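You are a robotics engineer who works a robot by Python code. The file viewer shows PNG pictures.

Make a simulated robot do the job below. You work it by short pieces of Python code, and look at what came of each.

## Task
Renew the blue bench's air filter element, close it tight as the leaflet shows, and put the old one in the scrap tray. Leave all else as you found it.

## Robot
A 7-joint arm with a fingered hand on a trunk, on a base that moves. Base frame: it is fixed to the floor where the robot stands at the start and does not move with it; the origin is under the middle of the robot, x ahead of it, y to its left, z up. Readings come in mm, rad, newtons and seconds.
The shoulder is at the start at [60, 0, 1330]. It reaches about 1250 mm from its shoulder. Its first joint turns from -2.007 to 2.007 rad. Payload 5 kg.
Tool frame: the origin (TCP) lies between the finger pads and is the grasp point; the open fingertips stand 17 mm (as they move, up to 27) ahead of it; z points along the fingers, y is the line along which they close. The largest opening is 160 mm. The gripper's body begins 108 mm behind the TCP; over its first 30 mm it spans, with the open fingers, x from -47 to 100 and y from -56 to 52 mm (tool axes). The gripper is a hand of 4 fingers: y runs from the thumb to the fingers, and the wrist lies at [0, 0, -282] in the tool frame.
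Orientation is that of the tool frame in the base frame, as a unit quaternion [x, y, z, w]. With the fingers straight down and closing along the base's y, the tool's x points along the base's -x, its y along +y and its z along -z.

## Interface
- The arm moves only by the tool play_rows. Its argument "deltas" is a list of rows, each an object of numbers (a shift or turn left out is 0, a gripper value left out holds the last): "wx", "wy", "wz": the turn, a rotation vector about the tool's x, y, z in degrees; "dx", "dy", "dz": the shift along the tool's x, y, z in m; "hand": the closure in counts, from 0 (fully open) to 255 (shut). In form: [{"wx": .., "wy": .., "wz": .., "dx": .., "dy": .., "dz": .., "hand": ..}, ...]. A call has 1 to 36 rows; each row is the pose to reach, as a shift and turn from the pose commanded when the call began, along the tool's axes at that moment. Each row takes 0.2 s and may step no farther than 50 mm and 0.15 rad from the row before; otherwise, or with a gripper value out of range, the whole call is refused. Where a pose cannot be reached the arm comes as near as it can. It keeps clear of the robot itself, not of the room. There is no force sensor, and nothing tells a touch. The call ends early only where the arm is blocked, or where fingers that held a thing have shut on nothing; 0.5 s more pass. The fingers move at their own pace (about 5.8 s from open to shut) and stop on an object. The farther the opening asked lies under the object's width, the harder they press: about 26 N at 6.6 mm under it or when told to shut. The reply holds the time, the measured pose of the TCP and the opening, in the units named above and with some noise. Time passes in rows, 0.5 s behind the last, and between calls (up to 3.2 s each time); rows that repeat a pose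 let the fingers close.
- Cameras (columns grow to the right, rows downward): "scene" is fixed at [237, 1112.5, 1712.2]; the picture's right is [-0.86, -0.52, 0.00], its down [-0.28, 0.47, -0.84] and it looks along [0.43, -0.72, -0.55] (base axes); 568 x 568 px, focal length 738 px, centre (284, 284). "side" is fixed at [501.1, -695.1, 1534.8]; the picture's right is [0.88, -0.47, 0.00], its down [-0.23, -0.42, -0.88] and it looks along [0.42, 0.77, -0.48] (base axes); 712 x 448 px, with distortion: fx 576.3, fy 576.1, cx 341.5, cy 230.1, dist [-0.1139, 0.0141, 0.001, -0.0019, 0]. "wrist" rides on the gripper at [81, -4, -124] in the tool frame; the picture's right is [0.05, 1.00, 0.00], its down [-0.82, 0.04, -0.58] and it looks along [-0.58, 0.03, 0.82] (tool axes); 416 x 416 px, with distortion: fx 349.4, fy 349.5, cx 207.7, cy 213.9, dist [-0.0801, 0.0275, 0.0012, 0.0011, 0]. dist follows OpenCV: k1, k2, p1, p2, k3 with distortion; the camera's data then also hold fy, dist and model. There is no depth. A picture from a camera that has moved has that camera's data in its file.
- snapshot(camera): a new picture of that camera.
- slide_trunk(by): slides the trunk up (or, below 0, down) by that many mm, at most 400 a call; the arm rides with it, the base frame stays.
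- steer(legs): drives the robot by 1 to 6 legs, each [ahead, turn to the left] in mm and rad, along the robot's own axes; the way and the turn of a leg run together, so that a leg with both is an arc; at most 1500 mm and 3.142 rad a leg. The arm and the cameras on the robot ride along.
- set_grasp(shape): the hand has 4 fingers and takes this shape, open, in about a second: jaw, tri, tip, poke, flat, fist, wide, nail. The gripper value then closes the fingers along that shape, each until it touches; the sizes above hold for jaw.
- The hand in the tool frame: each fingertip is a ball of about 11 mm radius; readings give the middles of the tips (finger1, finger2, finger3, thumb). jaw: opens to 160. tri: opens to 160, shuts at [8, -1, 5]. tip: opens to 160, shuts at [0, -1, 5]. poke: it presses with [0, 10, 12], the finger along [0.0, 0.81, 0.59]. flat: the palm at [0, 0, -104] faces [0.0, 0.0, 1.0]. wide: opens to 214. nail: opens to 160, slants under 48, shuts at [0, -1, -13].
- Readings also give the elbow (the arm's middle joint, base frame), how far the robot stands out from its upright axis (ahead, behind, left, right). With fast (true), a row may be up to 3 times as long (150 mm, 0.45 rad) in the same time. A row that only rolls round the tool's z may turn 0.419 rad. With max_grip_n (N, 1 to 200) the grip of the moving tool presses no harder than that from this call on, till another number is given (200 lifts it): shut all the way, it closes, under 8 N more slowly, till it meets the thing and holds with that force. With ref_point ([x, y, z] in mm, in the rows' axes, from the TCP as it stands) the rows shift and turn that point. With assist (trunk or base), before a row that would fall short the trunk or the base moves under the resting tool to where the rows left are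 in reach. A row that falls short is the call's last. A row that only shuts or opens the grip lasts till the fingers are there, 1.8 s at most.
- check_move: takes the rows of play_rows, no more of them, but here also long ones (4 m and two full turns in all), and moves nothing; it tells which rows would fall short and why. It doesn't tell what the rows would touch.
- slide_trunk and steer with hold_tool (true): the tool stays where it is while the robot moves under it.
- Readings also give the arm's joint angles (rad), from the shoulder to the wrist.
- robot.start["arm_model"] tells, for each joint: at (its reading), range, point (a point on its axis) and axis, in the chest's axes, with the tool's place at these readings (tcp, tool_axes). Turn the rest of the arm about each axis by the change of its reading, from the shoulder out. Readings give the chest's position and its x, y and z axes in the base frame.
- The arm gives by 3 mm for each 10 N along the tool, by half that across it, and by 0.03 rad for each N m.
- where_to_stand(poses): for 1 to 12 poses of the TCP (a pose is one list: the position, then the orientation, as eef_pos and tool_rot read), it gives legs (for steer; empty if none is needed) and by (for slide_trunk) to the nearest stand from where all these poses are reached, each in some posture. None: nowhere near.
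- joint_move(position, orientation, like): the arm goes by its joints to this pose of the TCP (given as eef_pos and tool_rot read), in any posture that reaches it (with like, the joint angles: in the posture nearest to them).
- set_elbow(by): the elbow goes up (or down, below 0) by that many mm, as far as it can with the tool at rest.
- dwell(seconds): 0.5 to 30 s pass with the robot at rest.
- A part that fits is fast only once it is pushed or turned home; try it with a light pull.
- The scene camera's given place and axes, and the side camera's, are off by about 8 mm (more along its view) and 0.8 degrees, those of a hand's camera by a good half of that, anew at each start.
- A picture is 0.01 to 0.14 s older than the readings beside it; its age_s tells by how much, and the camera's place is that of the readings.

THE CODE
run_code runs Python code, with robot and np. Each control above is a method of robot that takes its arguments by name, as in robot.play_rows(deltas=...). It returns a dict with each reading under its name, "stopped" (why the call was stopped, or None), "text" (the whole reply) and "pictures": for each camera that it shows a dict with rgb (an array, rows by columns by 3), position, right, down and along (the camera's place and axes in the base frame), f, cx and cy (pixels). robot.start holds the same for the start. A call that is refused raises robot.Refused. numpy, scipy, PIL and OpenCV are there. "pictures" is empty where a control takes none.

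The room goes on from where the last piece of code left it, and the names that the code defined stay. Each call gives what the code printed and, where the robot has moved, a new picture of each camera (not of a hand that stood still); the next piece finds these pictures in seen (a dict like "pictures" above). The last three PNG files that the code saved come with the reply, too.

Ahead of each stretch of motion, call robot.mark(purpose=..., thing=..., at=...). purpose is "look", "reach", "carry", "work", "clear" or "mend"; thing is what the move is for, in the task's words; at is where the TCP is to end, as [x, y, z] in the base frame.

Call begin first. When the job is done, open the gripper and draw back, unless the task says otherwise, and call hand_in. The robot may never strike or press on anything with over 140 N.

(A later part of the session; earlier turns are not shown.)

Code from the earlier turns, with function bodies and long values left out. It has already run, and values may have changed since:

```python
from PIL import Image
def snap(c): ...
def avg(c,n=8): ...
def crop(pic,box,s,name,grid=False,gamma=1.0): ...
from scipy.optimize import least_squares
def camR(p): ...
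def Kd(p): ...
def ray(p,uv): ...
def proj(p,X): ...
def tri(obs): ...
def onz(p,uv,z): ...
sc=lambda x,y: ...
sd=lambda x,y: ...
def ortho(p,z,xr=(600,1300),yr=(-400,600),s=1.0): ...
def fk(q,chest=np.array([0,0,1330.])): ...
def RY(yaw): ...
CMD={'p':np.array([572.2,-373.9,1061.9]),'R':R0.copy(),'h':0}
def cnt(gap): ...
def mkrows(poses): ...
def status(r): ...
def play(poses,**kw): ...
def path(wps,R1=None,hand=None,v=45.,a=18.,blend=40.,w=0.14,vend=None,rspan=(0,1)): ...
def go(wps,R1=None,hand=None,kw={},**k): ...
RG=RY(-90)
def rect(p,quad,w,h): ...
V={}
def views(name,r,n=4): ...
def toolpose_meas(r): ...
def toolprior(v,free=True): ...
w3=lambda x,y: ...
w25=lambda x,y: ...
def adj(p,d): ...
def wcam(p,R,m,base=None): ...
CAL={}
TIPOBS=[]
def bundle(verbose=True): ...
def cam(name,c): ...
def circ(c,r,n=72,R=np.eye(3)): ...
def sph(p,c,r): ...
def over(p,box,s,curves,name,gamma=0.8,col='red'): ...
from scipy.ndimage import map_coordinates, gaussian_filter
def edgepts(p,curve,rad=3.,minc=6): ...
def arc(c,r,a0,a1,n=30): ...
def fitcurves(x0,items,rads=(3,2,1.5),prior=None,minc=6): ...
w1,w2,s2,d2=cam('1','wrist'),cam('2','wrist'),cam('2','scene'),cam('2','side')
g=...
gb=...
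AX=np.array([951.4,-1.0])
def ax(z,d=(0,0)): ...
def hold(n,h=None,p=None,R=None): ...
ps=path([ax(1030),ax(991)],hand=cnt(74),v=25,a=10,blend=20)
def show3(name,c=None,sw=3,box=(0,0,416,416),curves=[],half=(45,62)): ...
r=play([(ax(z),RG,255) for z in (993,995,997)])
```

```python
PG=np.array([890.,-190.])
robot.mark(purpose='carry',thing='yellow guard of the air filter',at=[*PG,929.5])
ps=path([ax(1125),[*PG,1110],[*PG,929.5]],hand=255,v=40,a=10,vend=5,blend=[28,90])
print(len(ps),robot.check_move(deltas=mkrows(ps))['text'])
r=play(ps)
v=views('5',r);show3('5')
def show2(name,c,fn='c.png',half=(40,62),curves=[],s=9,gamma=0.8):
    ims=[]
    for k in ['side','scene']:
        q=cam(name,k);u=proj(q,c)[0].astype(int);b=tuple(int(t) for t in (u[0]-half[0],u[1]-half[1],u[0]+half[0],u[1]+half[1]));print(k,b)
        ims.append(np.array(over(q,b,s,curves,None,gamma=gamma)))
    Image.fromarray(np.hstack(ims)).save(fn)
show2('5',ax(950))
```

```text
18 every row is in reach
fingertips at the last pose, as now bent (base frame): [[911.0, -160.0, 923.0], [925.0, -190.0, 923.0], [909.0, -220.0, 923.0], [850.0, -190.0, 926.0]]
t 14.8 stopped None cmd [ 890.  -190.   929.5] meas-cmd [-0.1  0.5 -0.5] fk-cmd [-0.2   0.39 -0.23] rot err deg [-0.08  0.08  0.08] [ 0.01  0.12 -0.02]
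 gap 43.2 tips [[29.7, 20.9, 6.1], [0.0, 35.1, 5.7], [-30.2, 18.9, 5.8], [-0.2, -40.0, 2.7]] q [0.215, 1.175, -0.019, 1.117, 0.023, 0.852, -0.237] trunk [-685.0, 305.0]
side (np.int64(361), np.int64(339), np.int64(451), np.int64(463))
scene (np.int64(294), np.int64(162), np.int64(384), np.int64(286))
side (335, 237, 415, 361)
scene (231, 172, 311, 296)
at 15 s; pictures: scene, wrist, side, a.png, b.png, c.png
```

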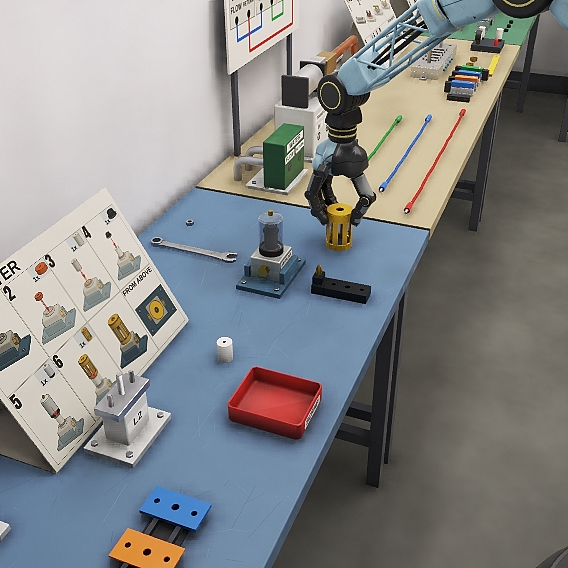

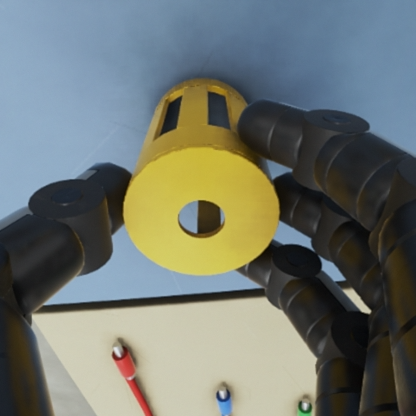

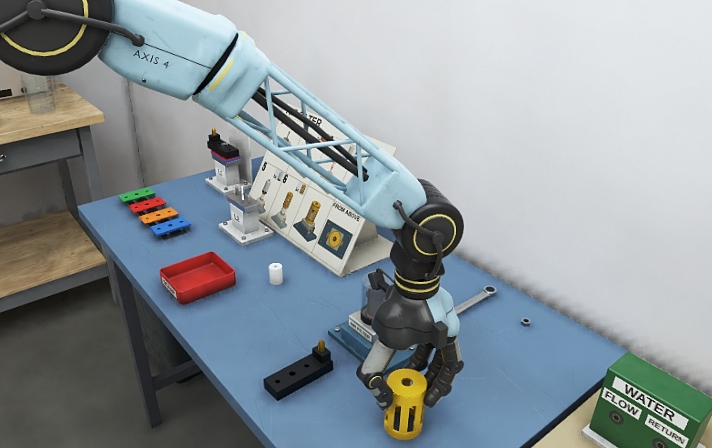

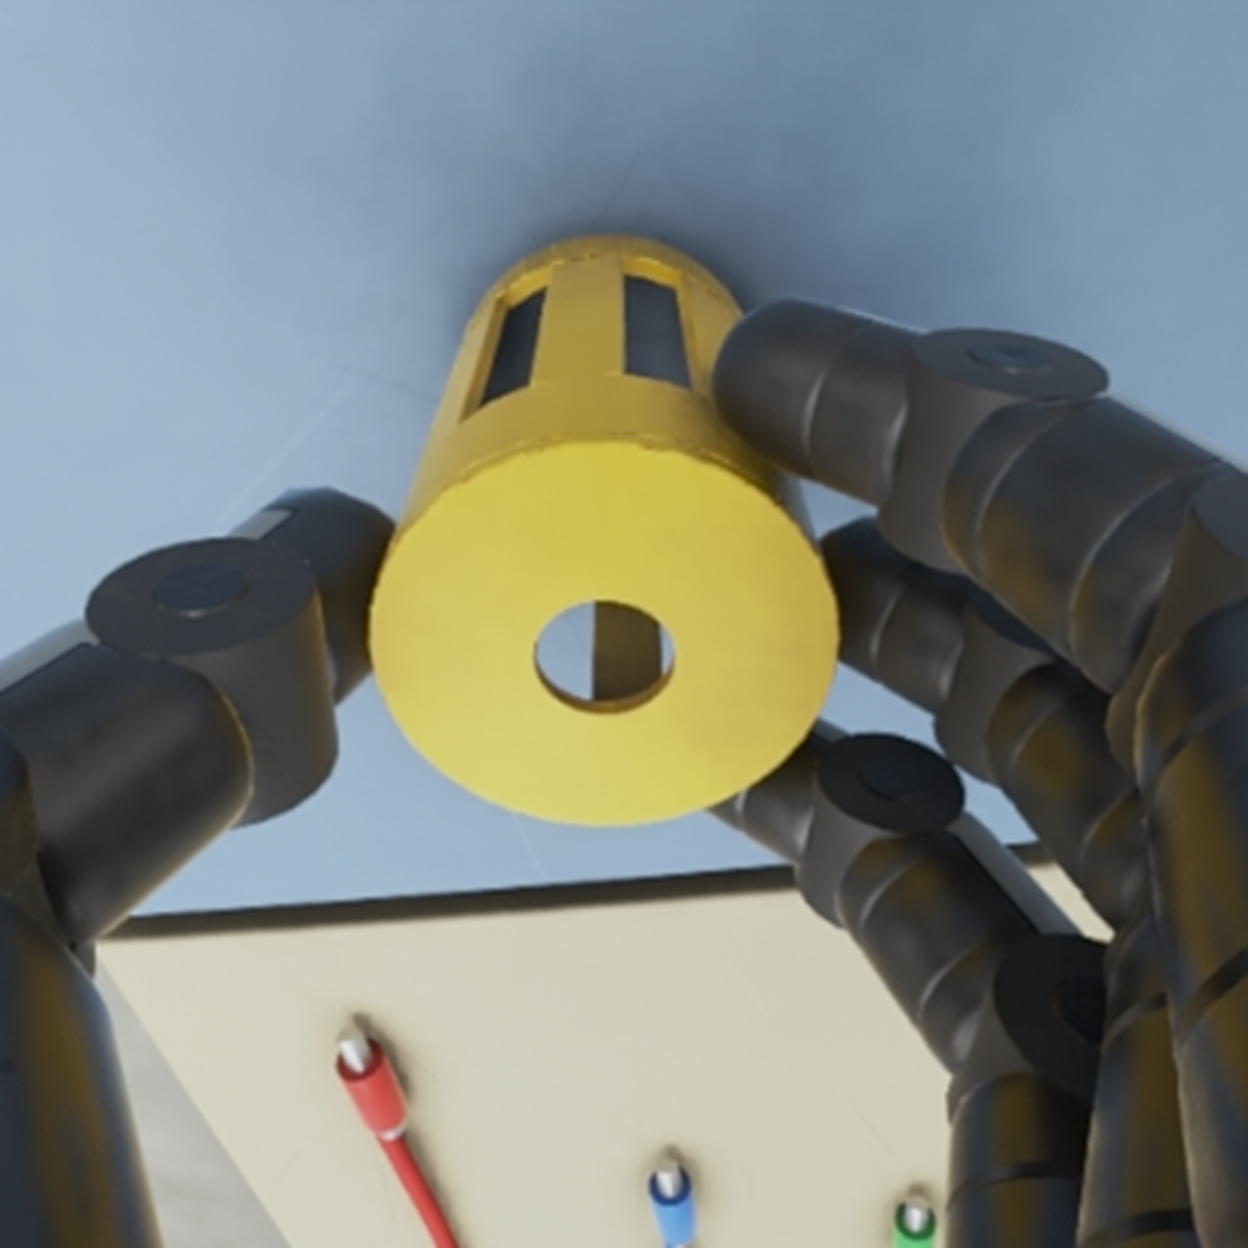

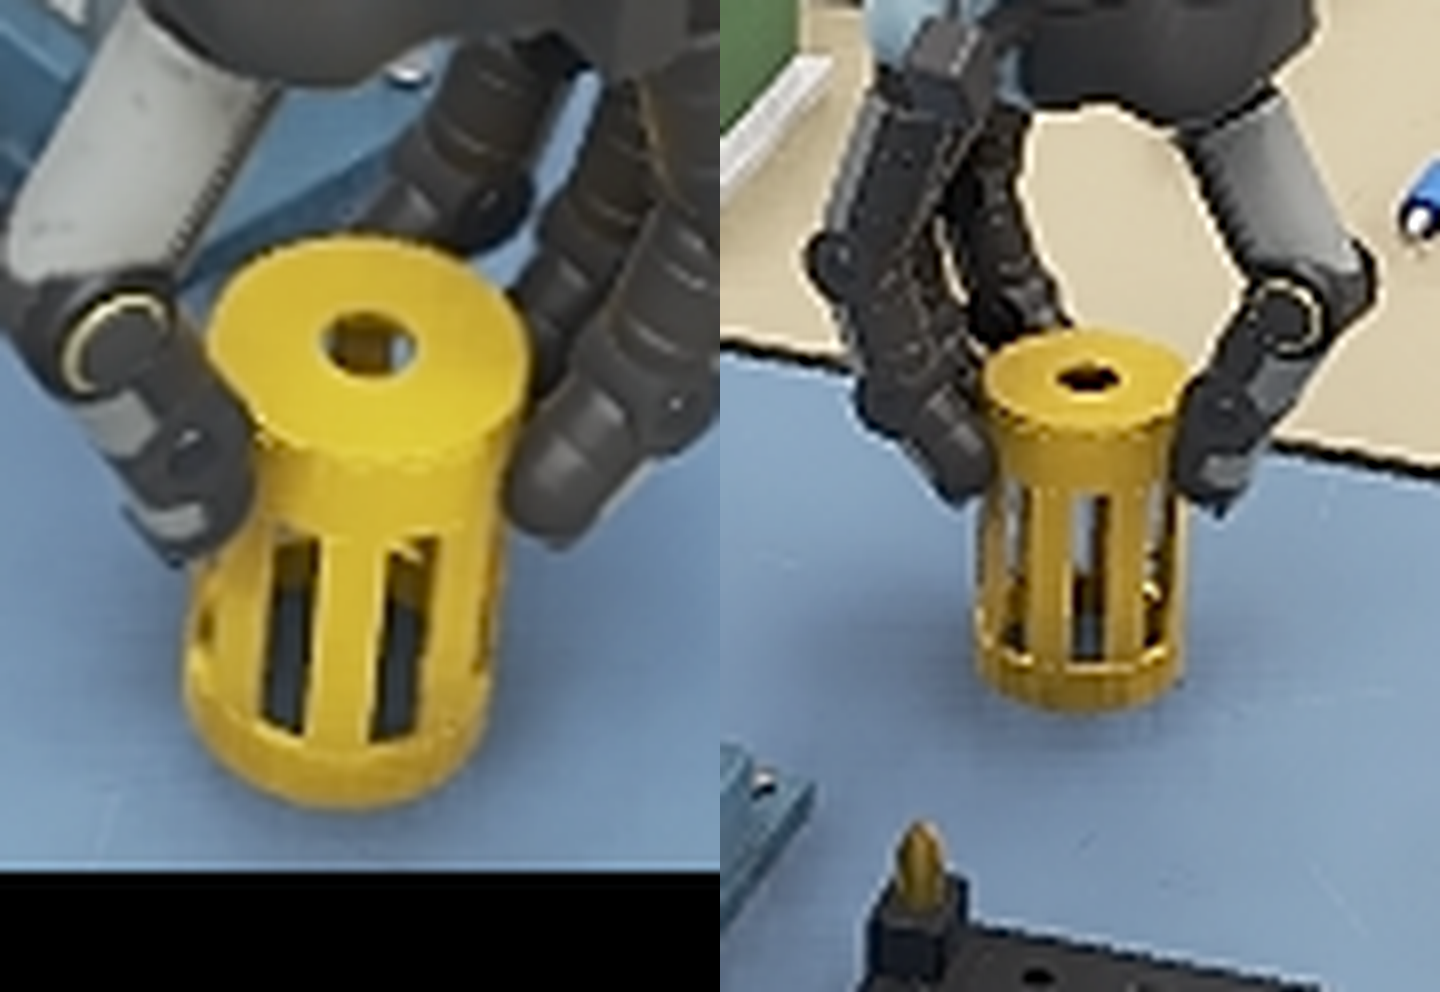

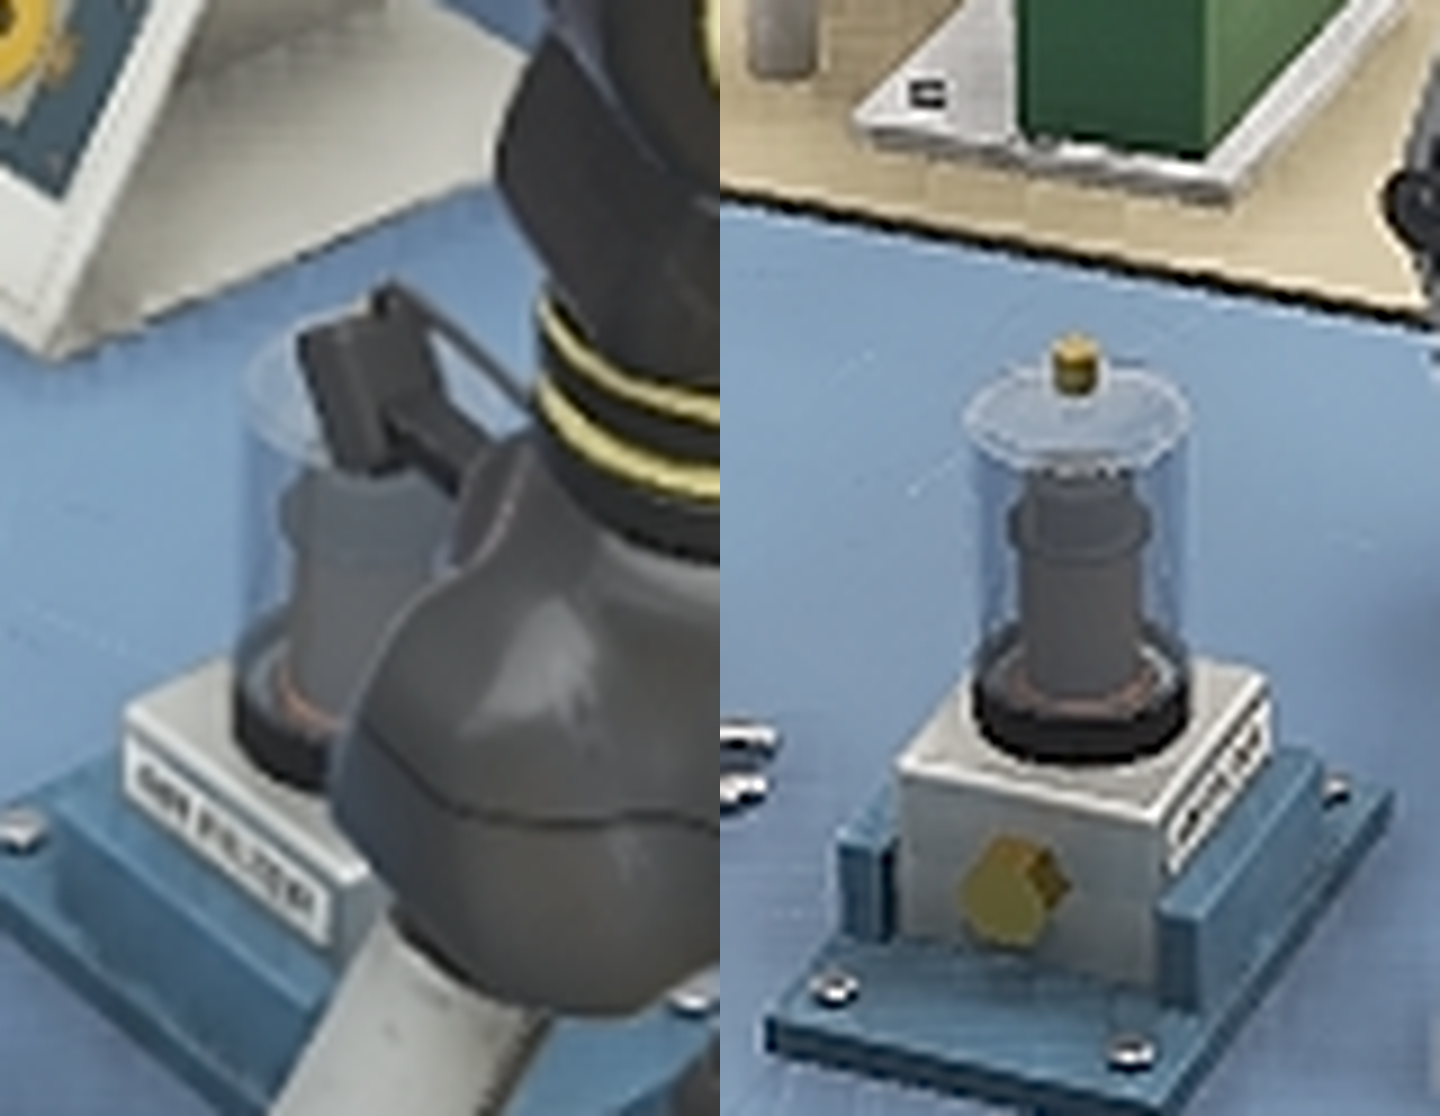

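```python
s5=cam('5','scene')
for z in (990,994,998): print(z,(proj(s5,ax(z))[0]-[231,172])*9+[720,0])
robot.mark(purpose='clear',thing='yellow guard of the air filter',at=[*PG,980])
r=play(hold(1,cnt(76)))
v=views('6',r,2)
robot.mark(purpose='reach',thing='clear bowl of the air filter',at=ax(983).tolist())
assert r['finger_gap']>70
ps=path([[*PG,1045],ax(1055),ax(983)],hand=cnt(76),v=42,a=14,vend=8,blend=[70,35])
ps=[(p,R,cnt(76) if i<len(ps)-5 else cnt(68)) for i,(p,R,h) in enumerate(ps)]
r=play(ps)
v=views('7',r);show3('7',ax(950))
```

```text
990 [1077.07  408.59]
994 [1076.69  393.04]
998 [1076.31  377.44]
t 16.5 stopped None cmd [ 890.  -190.   929.5] meas-cmd [ 0.   0.4 -0.7] fk-cmd [0.88 0.16 0.52] rot err deg [-0.08  0.08  0.08] [-0.01  0.01 -0.02]
 gap 78.9 tips [[29.6, 47.8, 5.5], [-0.8, 48.8, 6.8], [-30.0, 47.9, 6.2], [0.7, -54.8, 4.0]] q [0.215, 1.175, -0.019, 1.115, 0.023, 0.852, -0.237] trunk [-685.0, 305.0]
t 19.5 stopped None cmd [951.4  -1.  983. ] meas-cmd [-0.6  1.  -1.5] fk-cmd [-0.68  0.8  -1.17] rot err deg [-0.08  0.08  0.08] [-0.07  0.18 -0.08]
 gap 67.7 tips [[30.3, 44.7, 6.5], [0.4, 43.8, 6.6], [-30.0, 44.3, 6.4], [0.0, -44.9, 4.0]] q [-0.01, 1.192, -0.023, 0.946, 0.024, 1.007, -0.01] trunk [-685.0, 305.0]
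side (np.int64(330), np.int64(237), np.int64(420), np.int64(361))
scene (np.int64(226), np.int64(172), np.int64(316), np.int64(296))
at 20 s; pictures: scene, wrist, side, a.png, b.png
```

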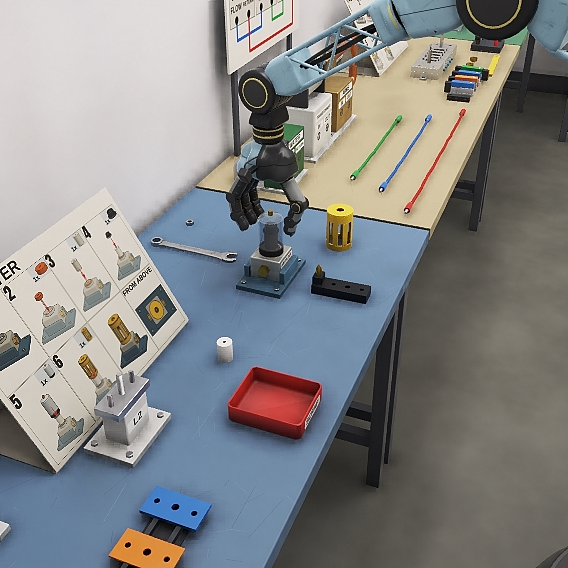

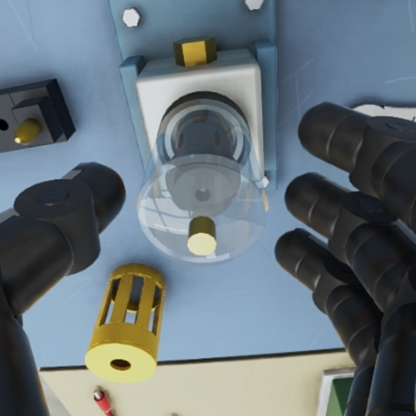

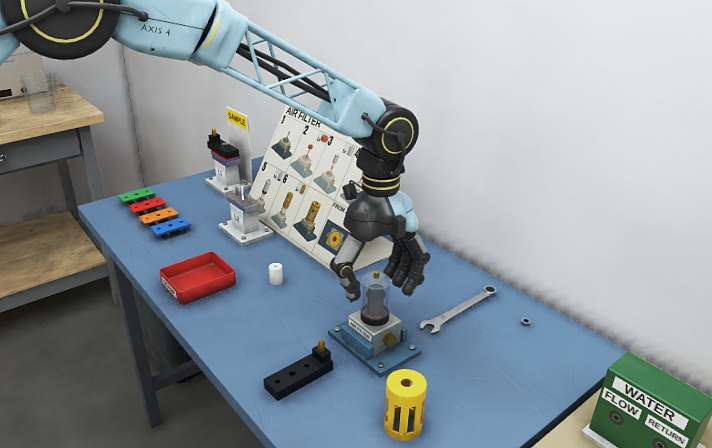

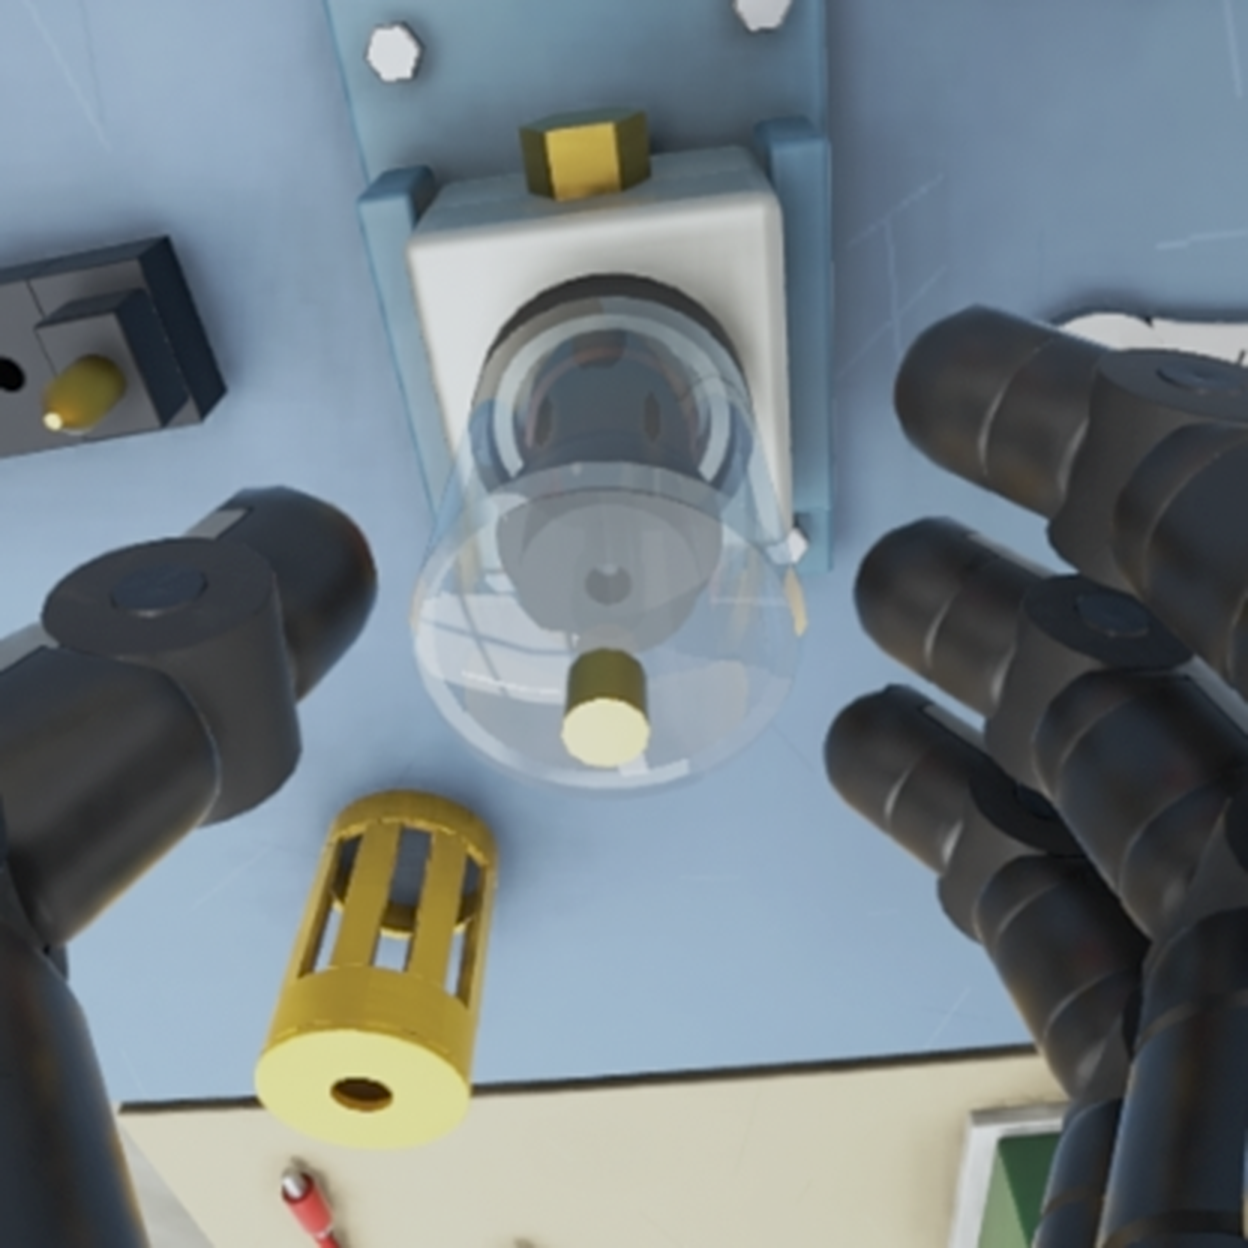

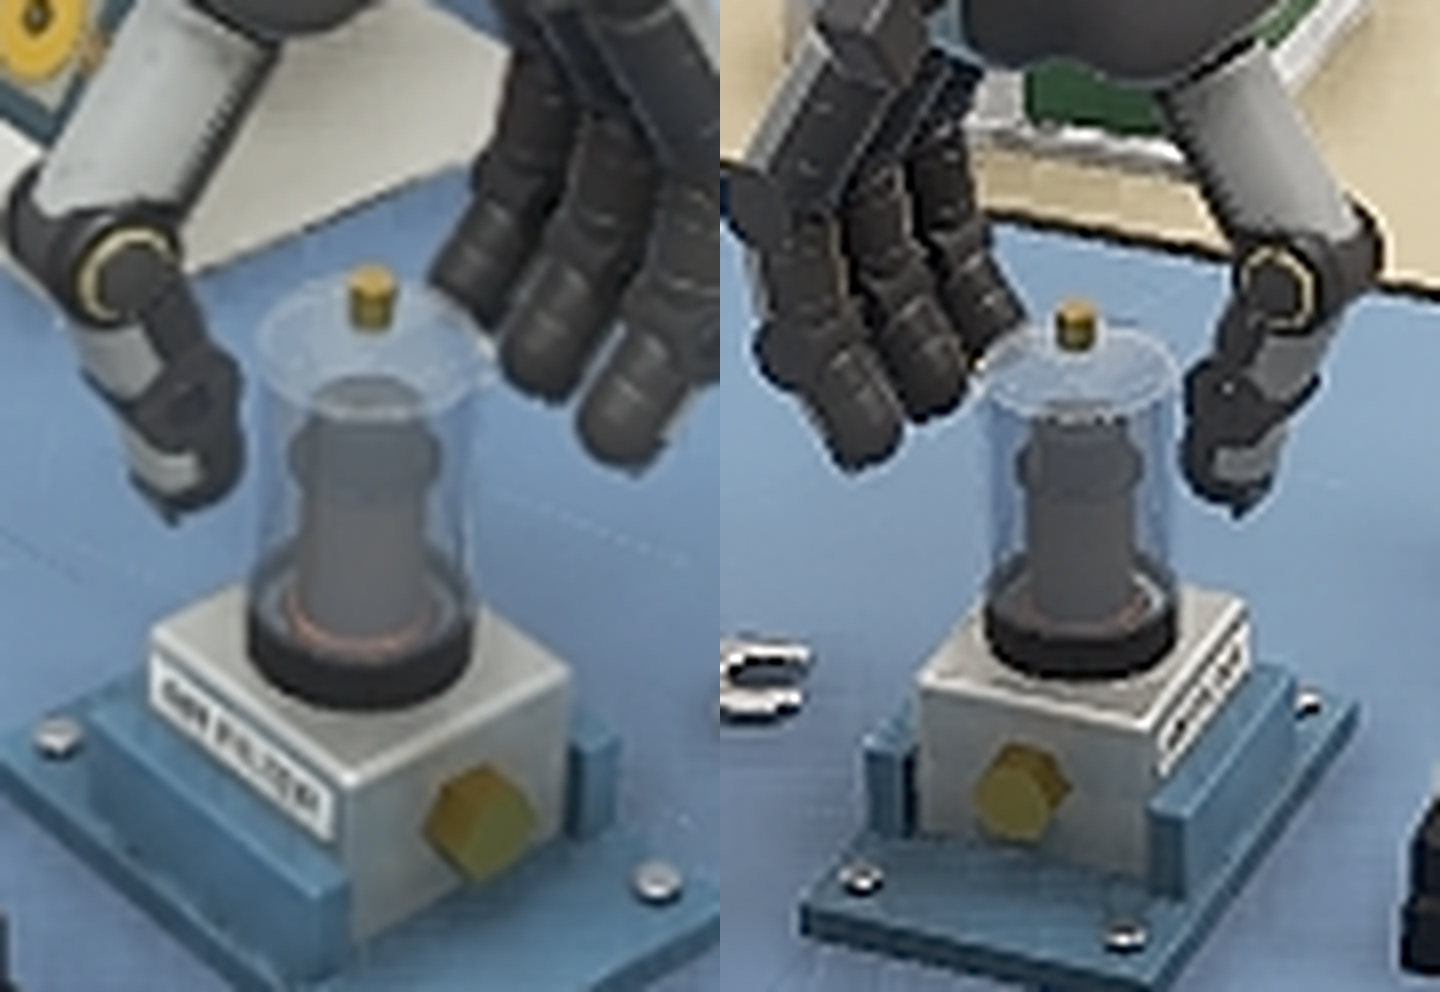

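```python
robot.mark(purpose='reach',thing='clear bowl of the air filter',at=ax(978).tolist())
r=play([(ax(978),RG,cnt(62)),(ax(978),RG,255)])
v=views('8',r)
robot.mark(purpose='work',thing='clear bowl of the air filter',at=ax(984).tolist())
r=play([(ax(z),RG,255) for z in (980,982,984)])
v=views('9',r);show3('9',ax(950)); crop(V['8']['wrist'],(0,0,416,416),3,'c.png',gamma=0.8)
```

```text
t 23.1 stopped None cmd [951.4  -1.  978. ] meas-cmd [ 0.2  0.3 -0.5] fk-cmd [1.52 0.8  1.01] rot err deg [-0.08  0.08 -0.  ] [-0.07 -0.17 -0.07]
 gap 32.7 tips [[30.1, 11.0, 6.1], [0.1, 30.7, 5.9], [-29.5, 11.7, 5.9], [-0.5, -35.7, 3.0]] q [-0.01, 1.197, -0.023, 0.942, 0.024, 1.0, -0.01] trunk [-685.0, 305.0]
t 24.1 stopped None cmd [951.4  -1.  984. ] meas-cmd [-0.8  0.8 -5.9] fk-cmd [-0.32  0.73 -5.19] rot err deg [-0.16 -0.   -0.  ] [-0.07 -0.05 -0.14]
 gap 32.6 tips [[30.1, 11.0, 6.1], [0.1, 30.7, 5.9], [-29.5, 11.7, 5.9], [-0.2, -36.2, 4.4]] q [-0.01, 1.194, -0.023, 0.949, 0.024, 0.998, -0.009] trunk [-685.0, 305.0]
side (np.int64(330), np.int64(237), np.int64(420), np.int64(361))
scene (np.int64(226), np.int64(172), np.int64(316), np.int64(296))
at 24 s; pictures: scene, wrist, side, a.png, b.png, c.png
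```

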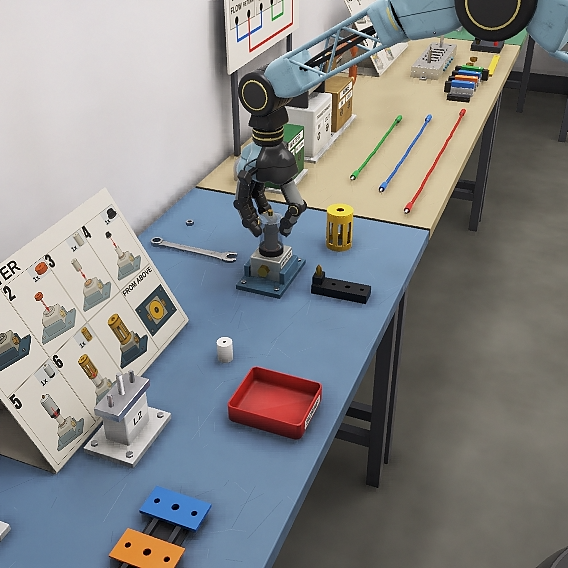

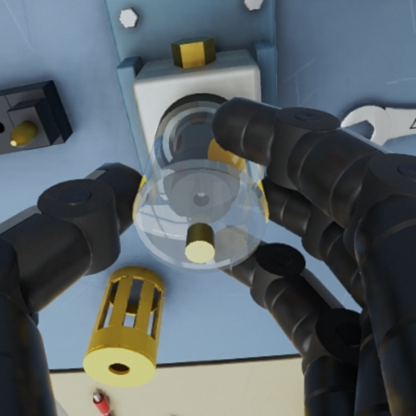

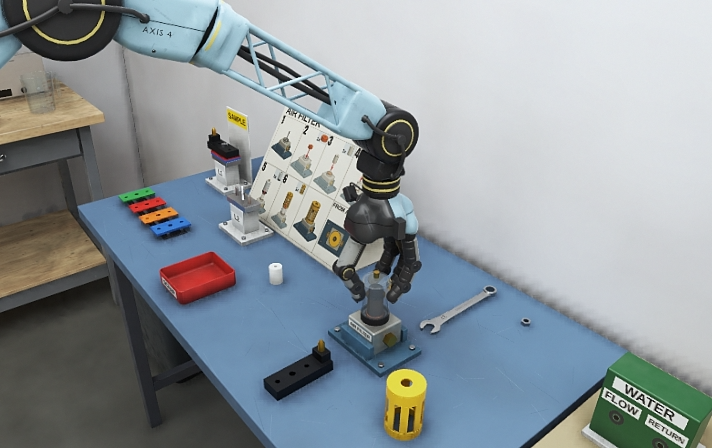

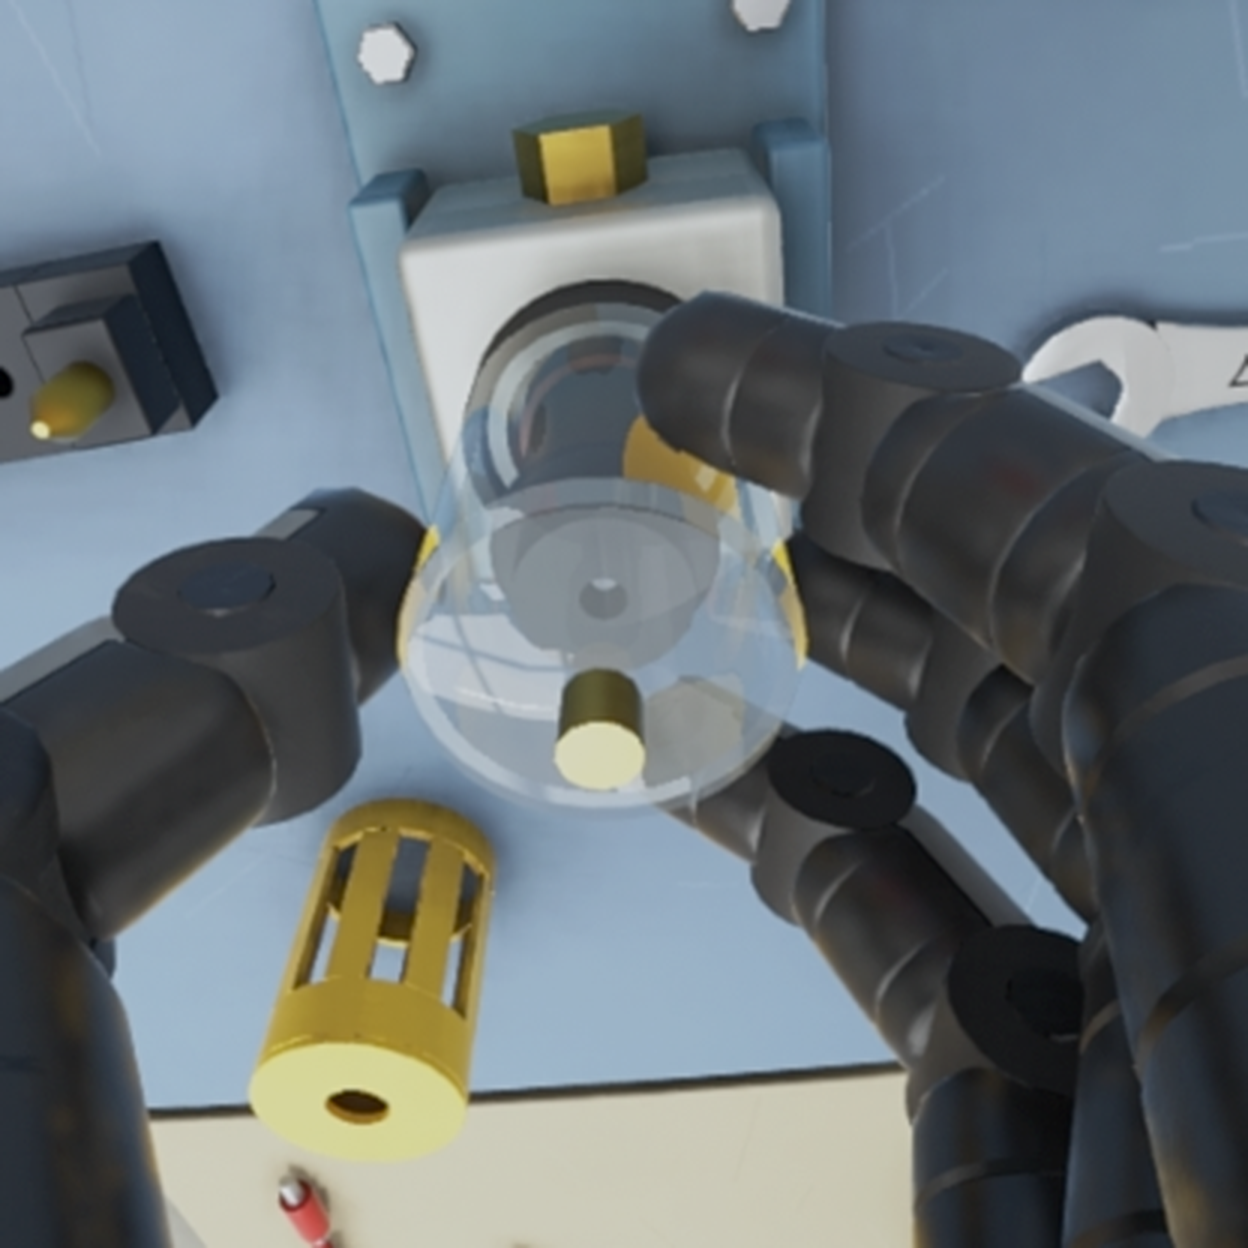

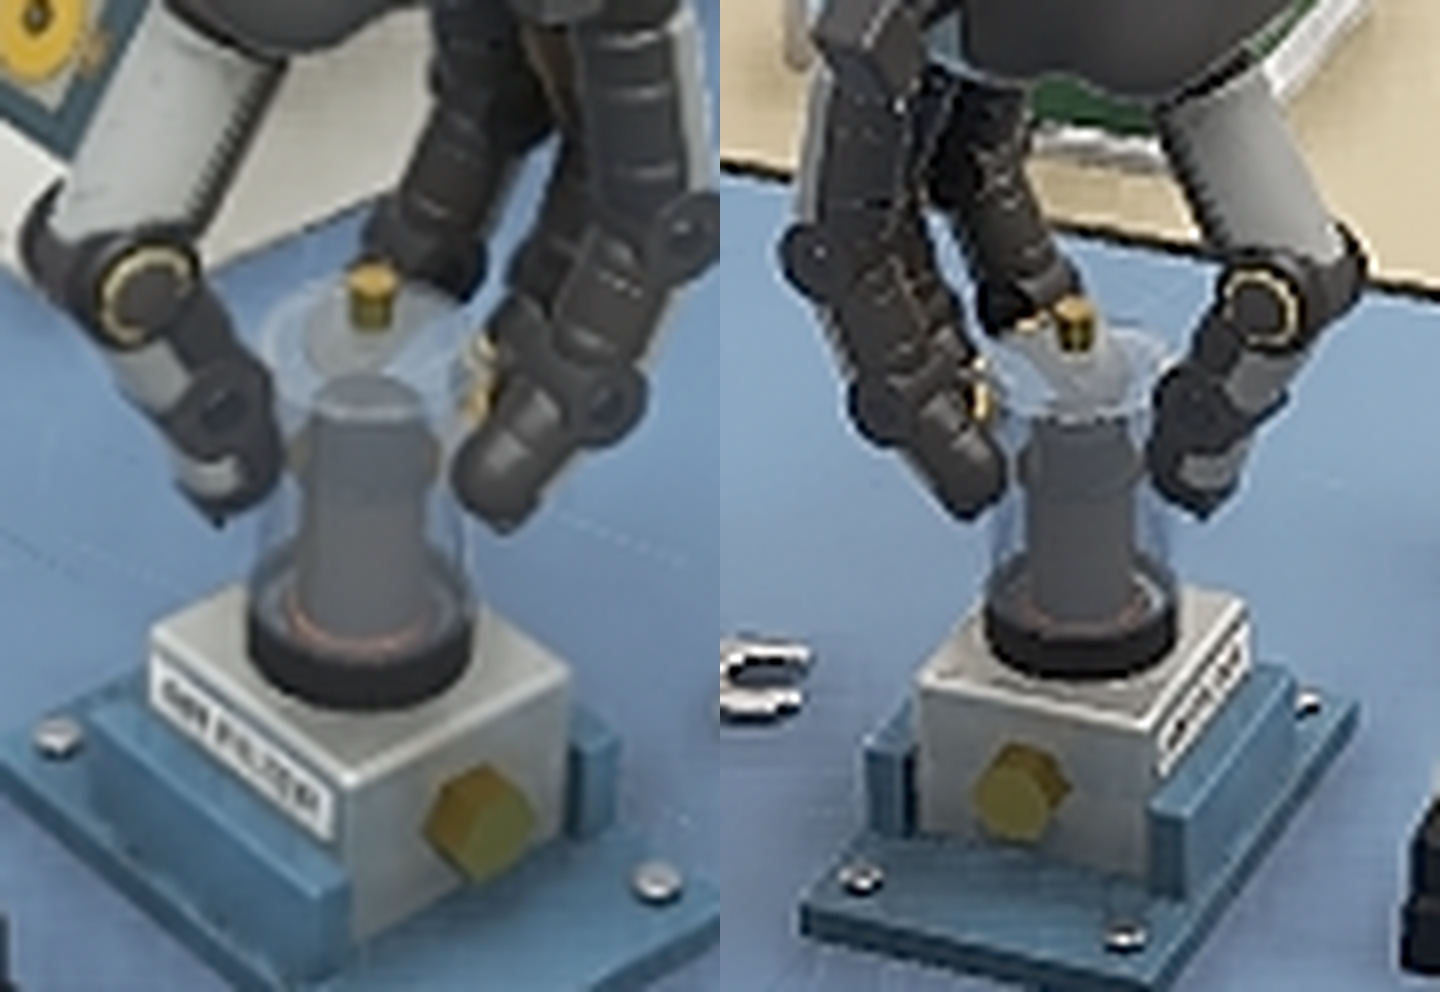

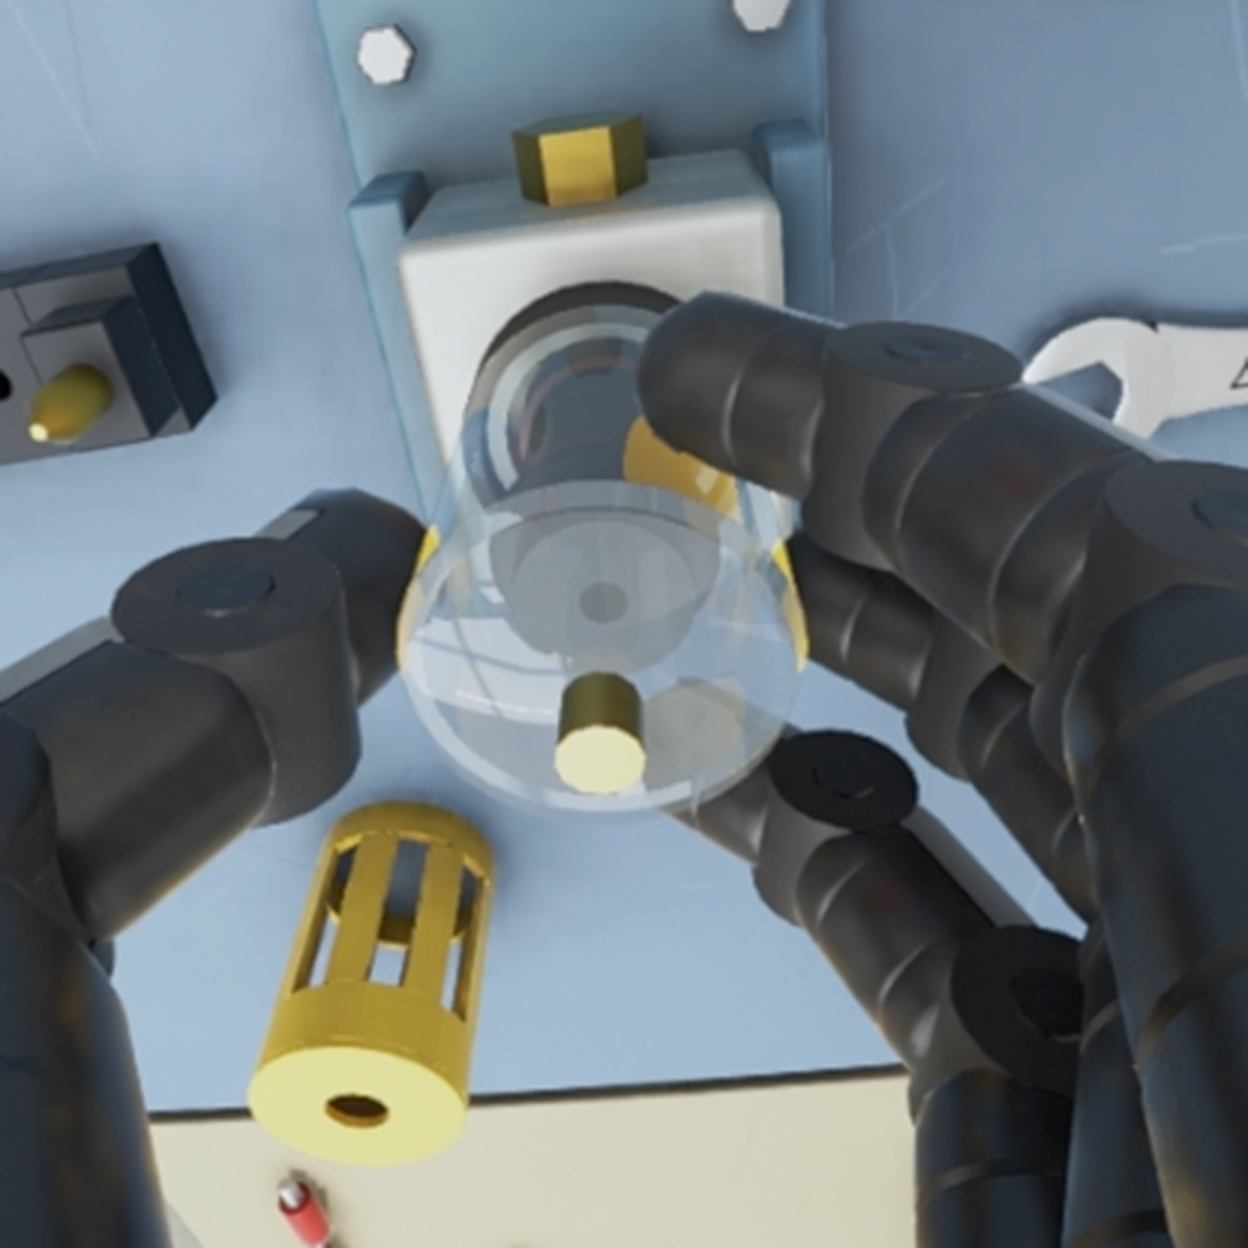

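```python
robot.mark(purpose='work',thing='clear bowl of the air filter',at=ax(981).tolist())
r=play([(ax(981),RY(-90+a),255) for a in (2,7,14,22,30,36,40)])
v=views('10',r);show3('10',ax(950))
def zoomrow(names,box,s,fn,c='wrist',gamma=0.8):
    Image.fromarray(np.hstack([np.array(crop(V[n][c],box,s,None,gamma=gamma)) for n in names])).save(fn)
zoomrow(['9','10'],(170,215,230,275),12,'c.png')
```

```text
t 26.0 stopped None cmd [951.4  -1.  981. ] meas-cmd [ 0.2  2.1 -2.8] fk-cmd [-0.59  1.97 -2.65] rot err deg [ 0.01 -0.26  0.1 ] [ 0.18 -0.27  0.16]
 gap 31.8 tips [[30.1, 11.0, 6.1], [0.1, 30.7, 5.9], [-29.5, 11.7, 5.9], [-0.2, -36.2, 4.4]] q [0.052, 1.194, 0.117, 0.956, -0.126, 0.993, -0.641] trunk [-685.0, 305.0]
side (np.int64(330), np.int64(237), np.int64(420), np.int64(361))
scene (np.int64(226), np.int64(172), np.int64(316), np.int64(296))
at 26 s; pictures: scene, wrist, side, a.png, b.png, c.png
```

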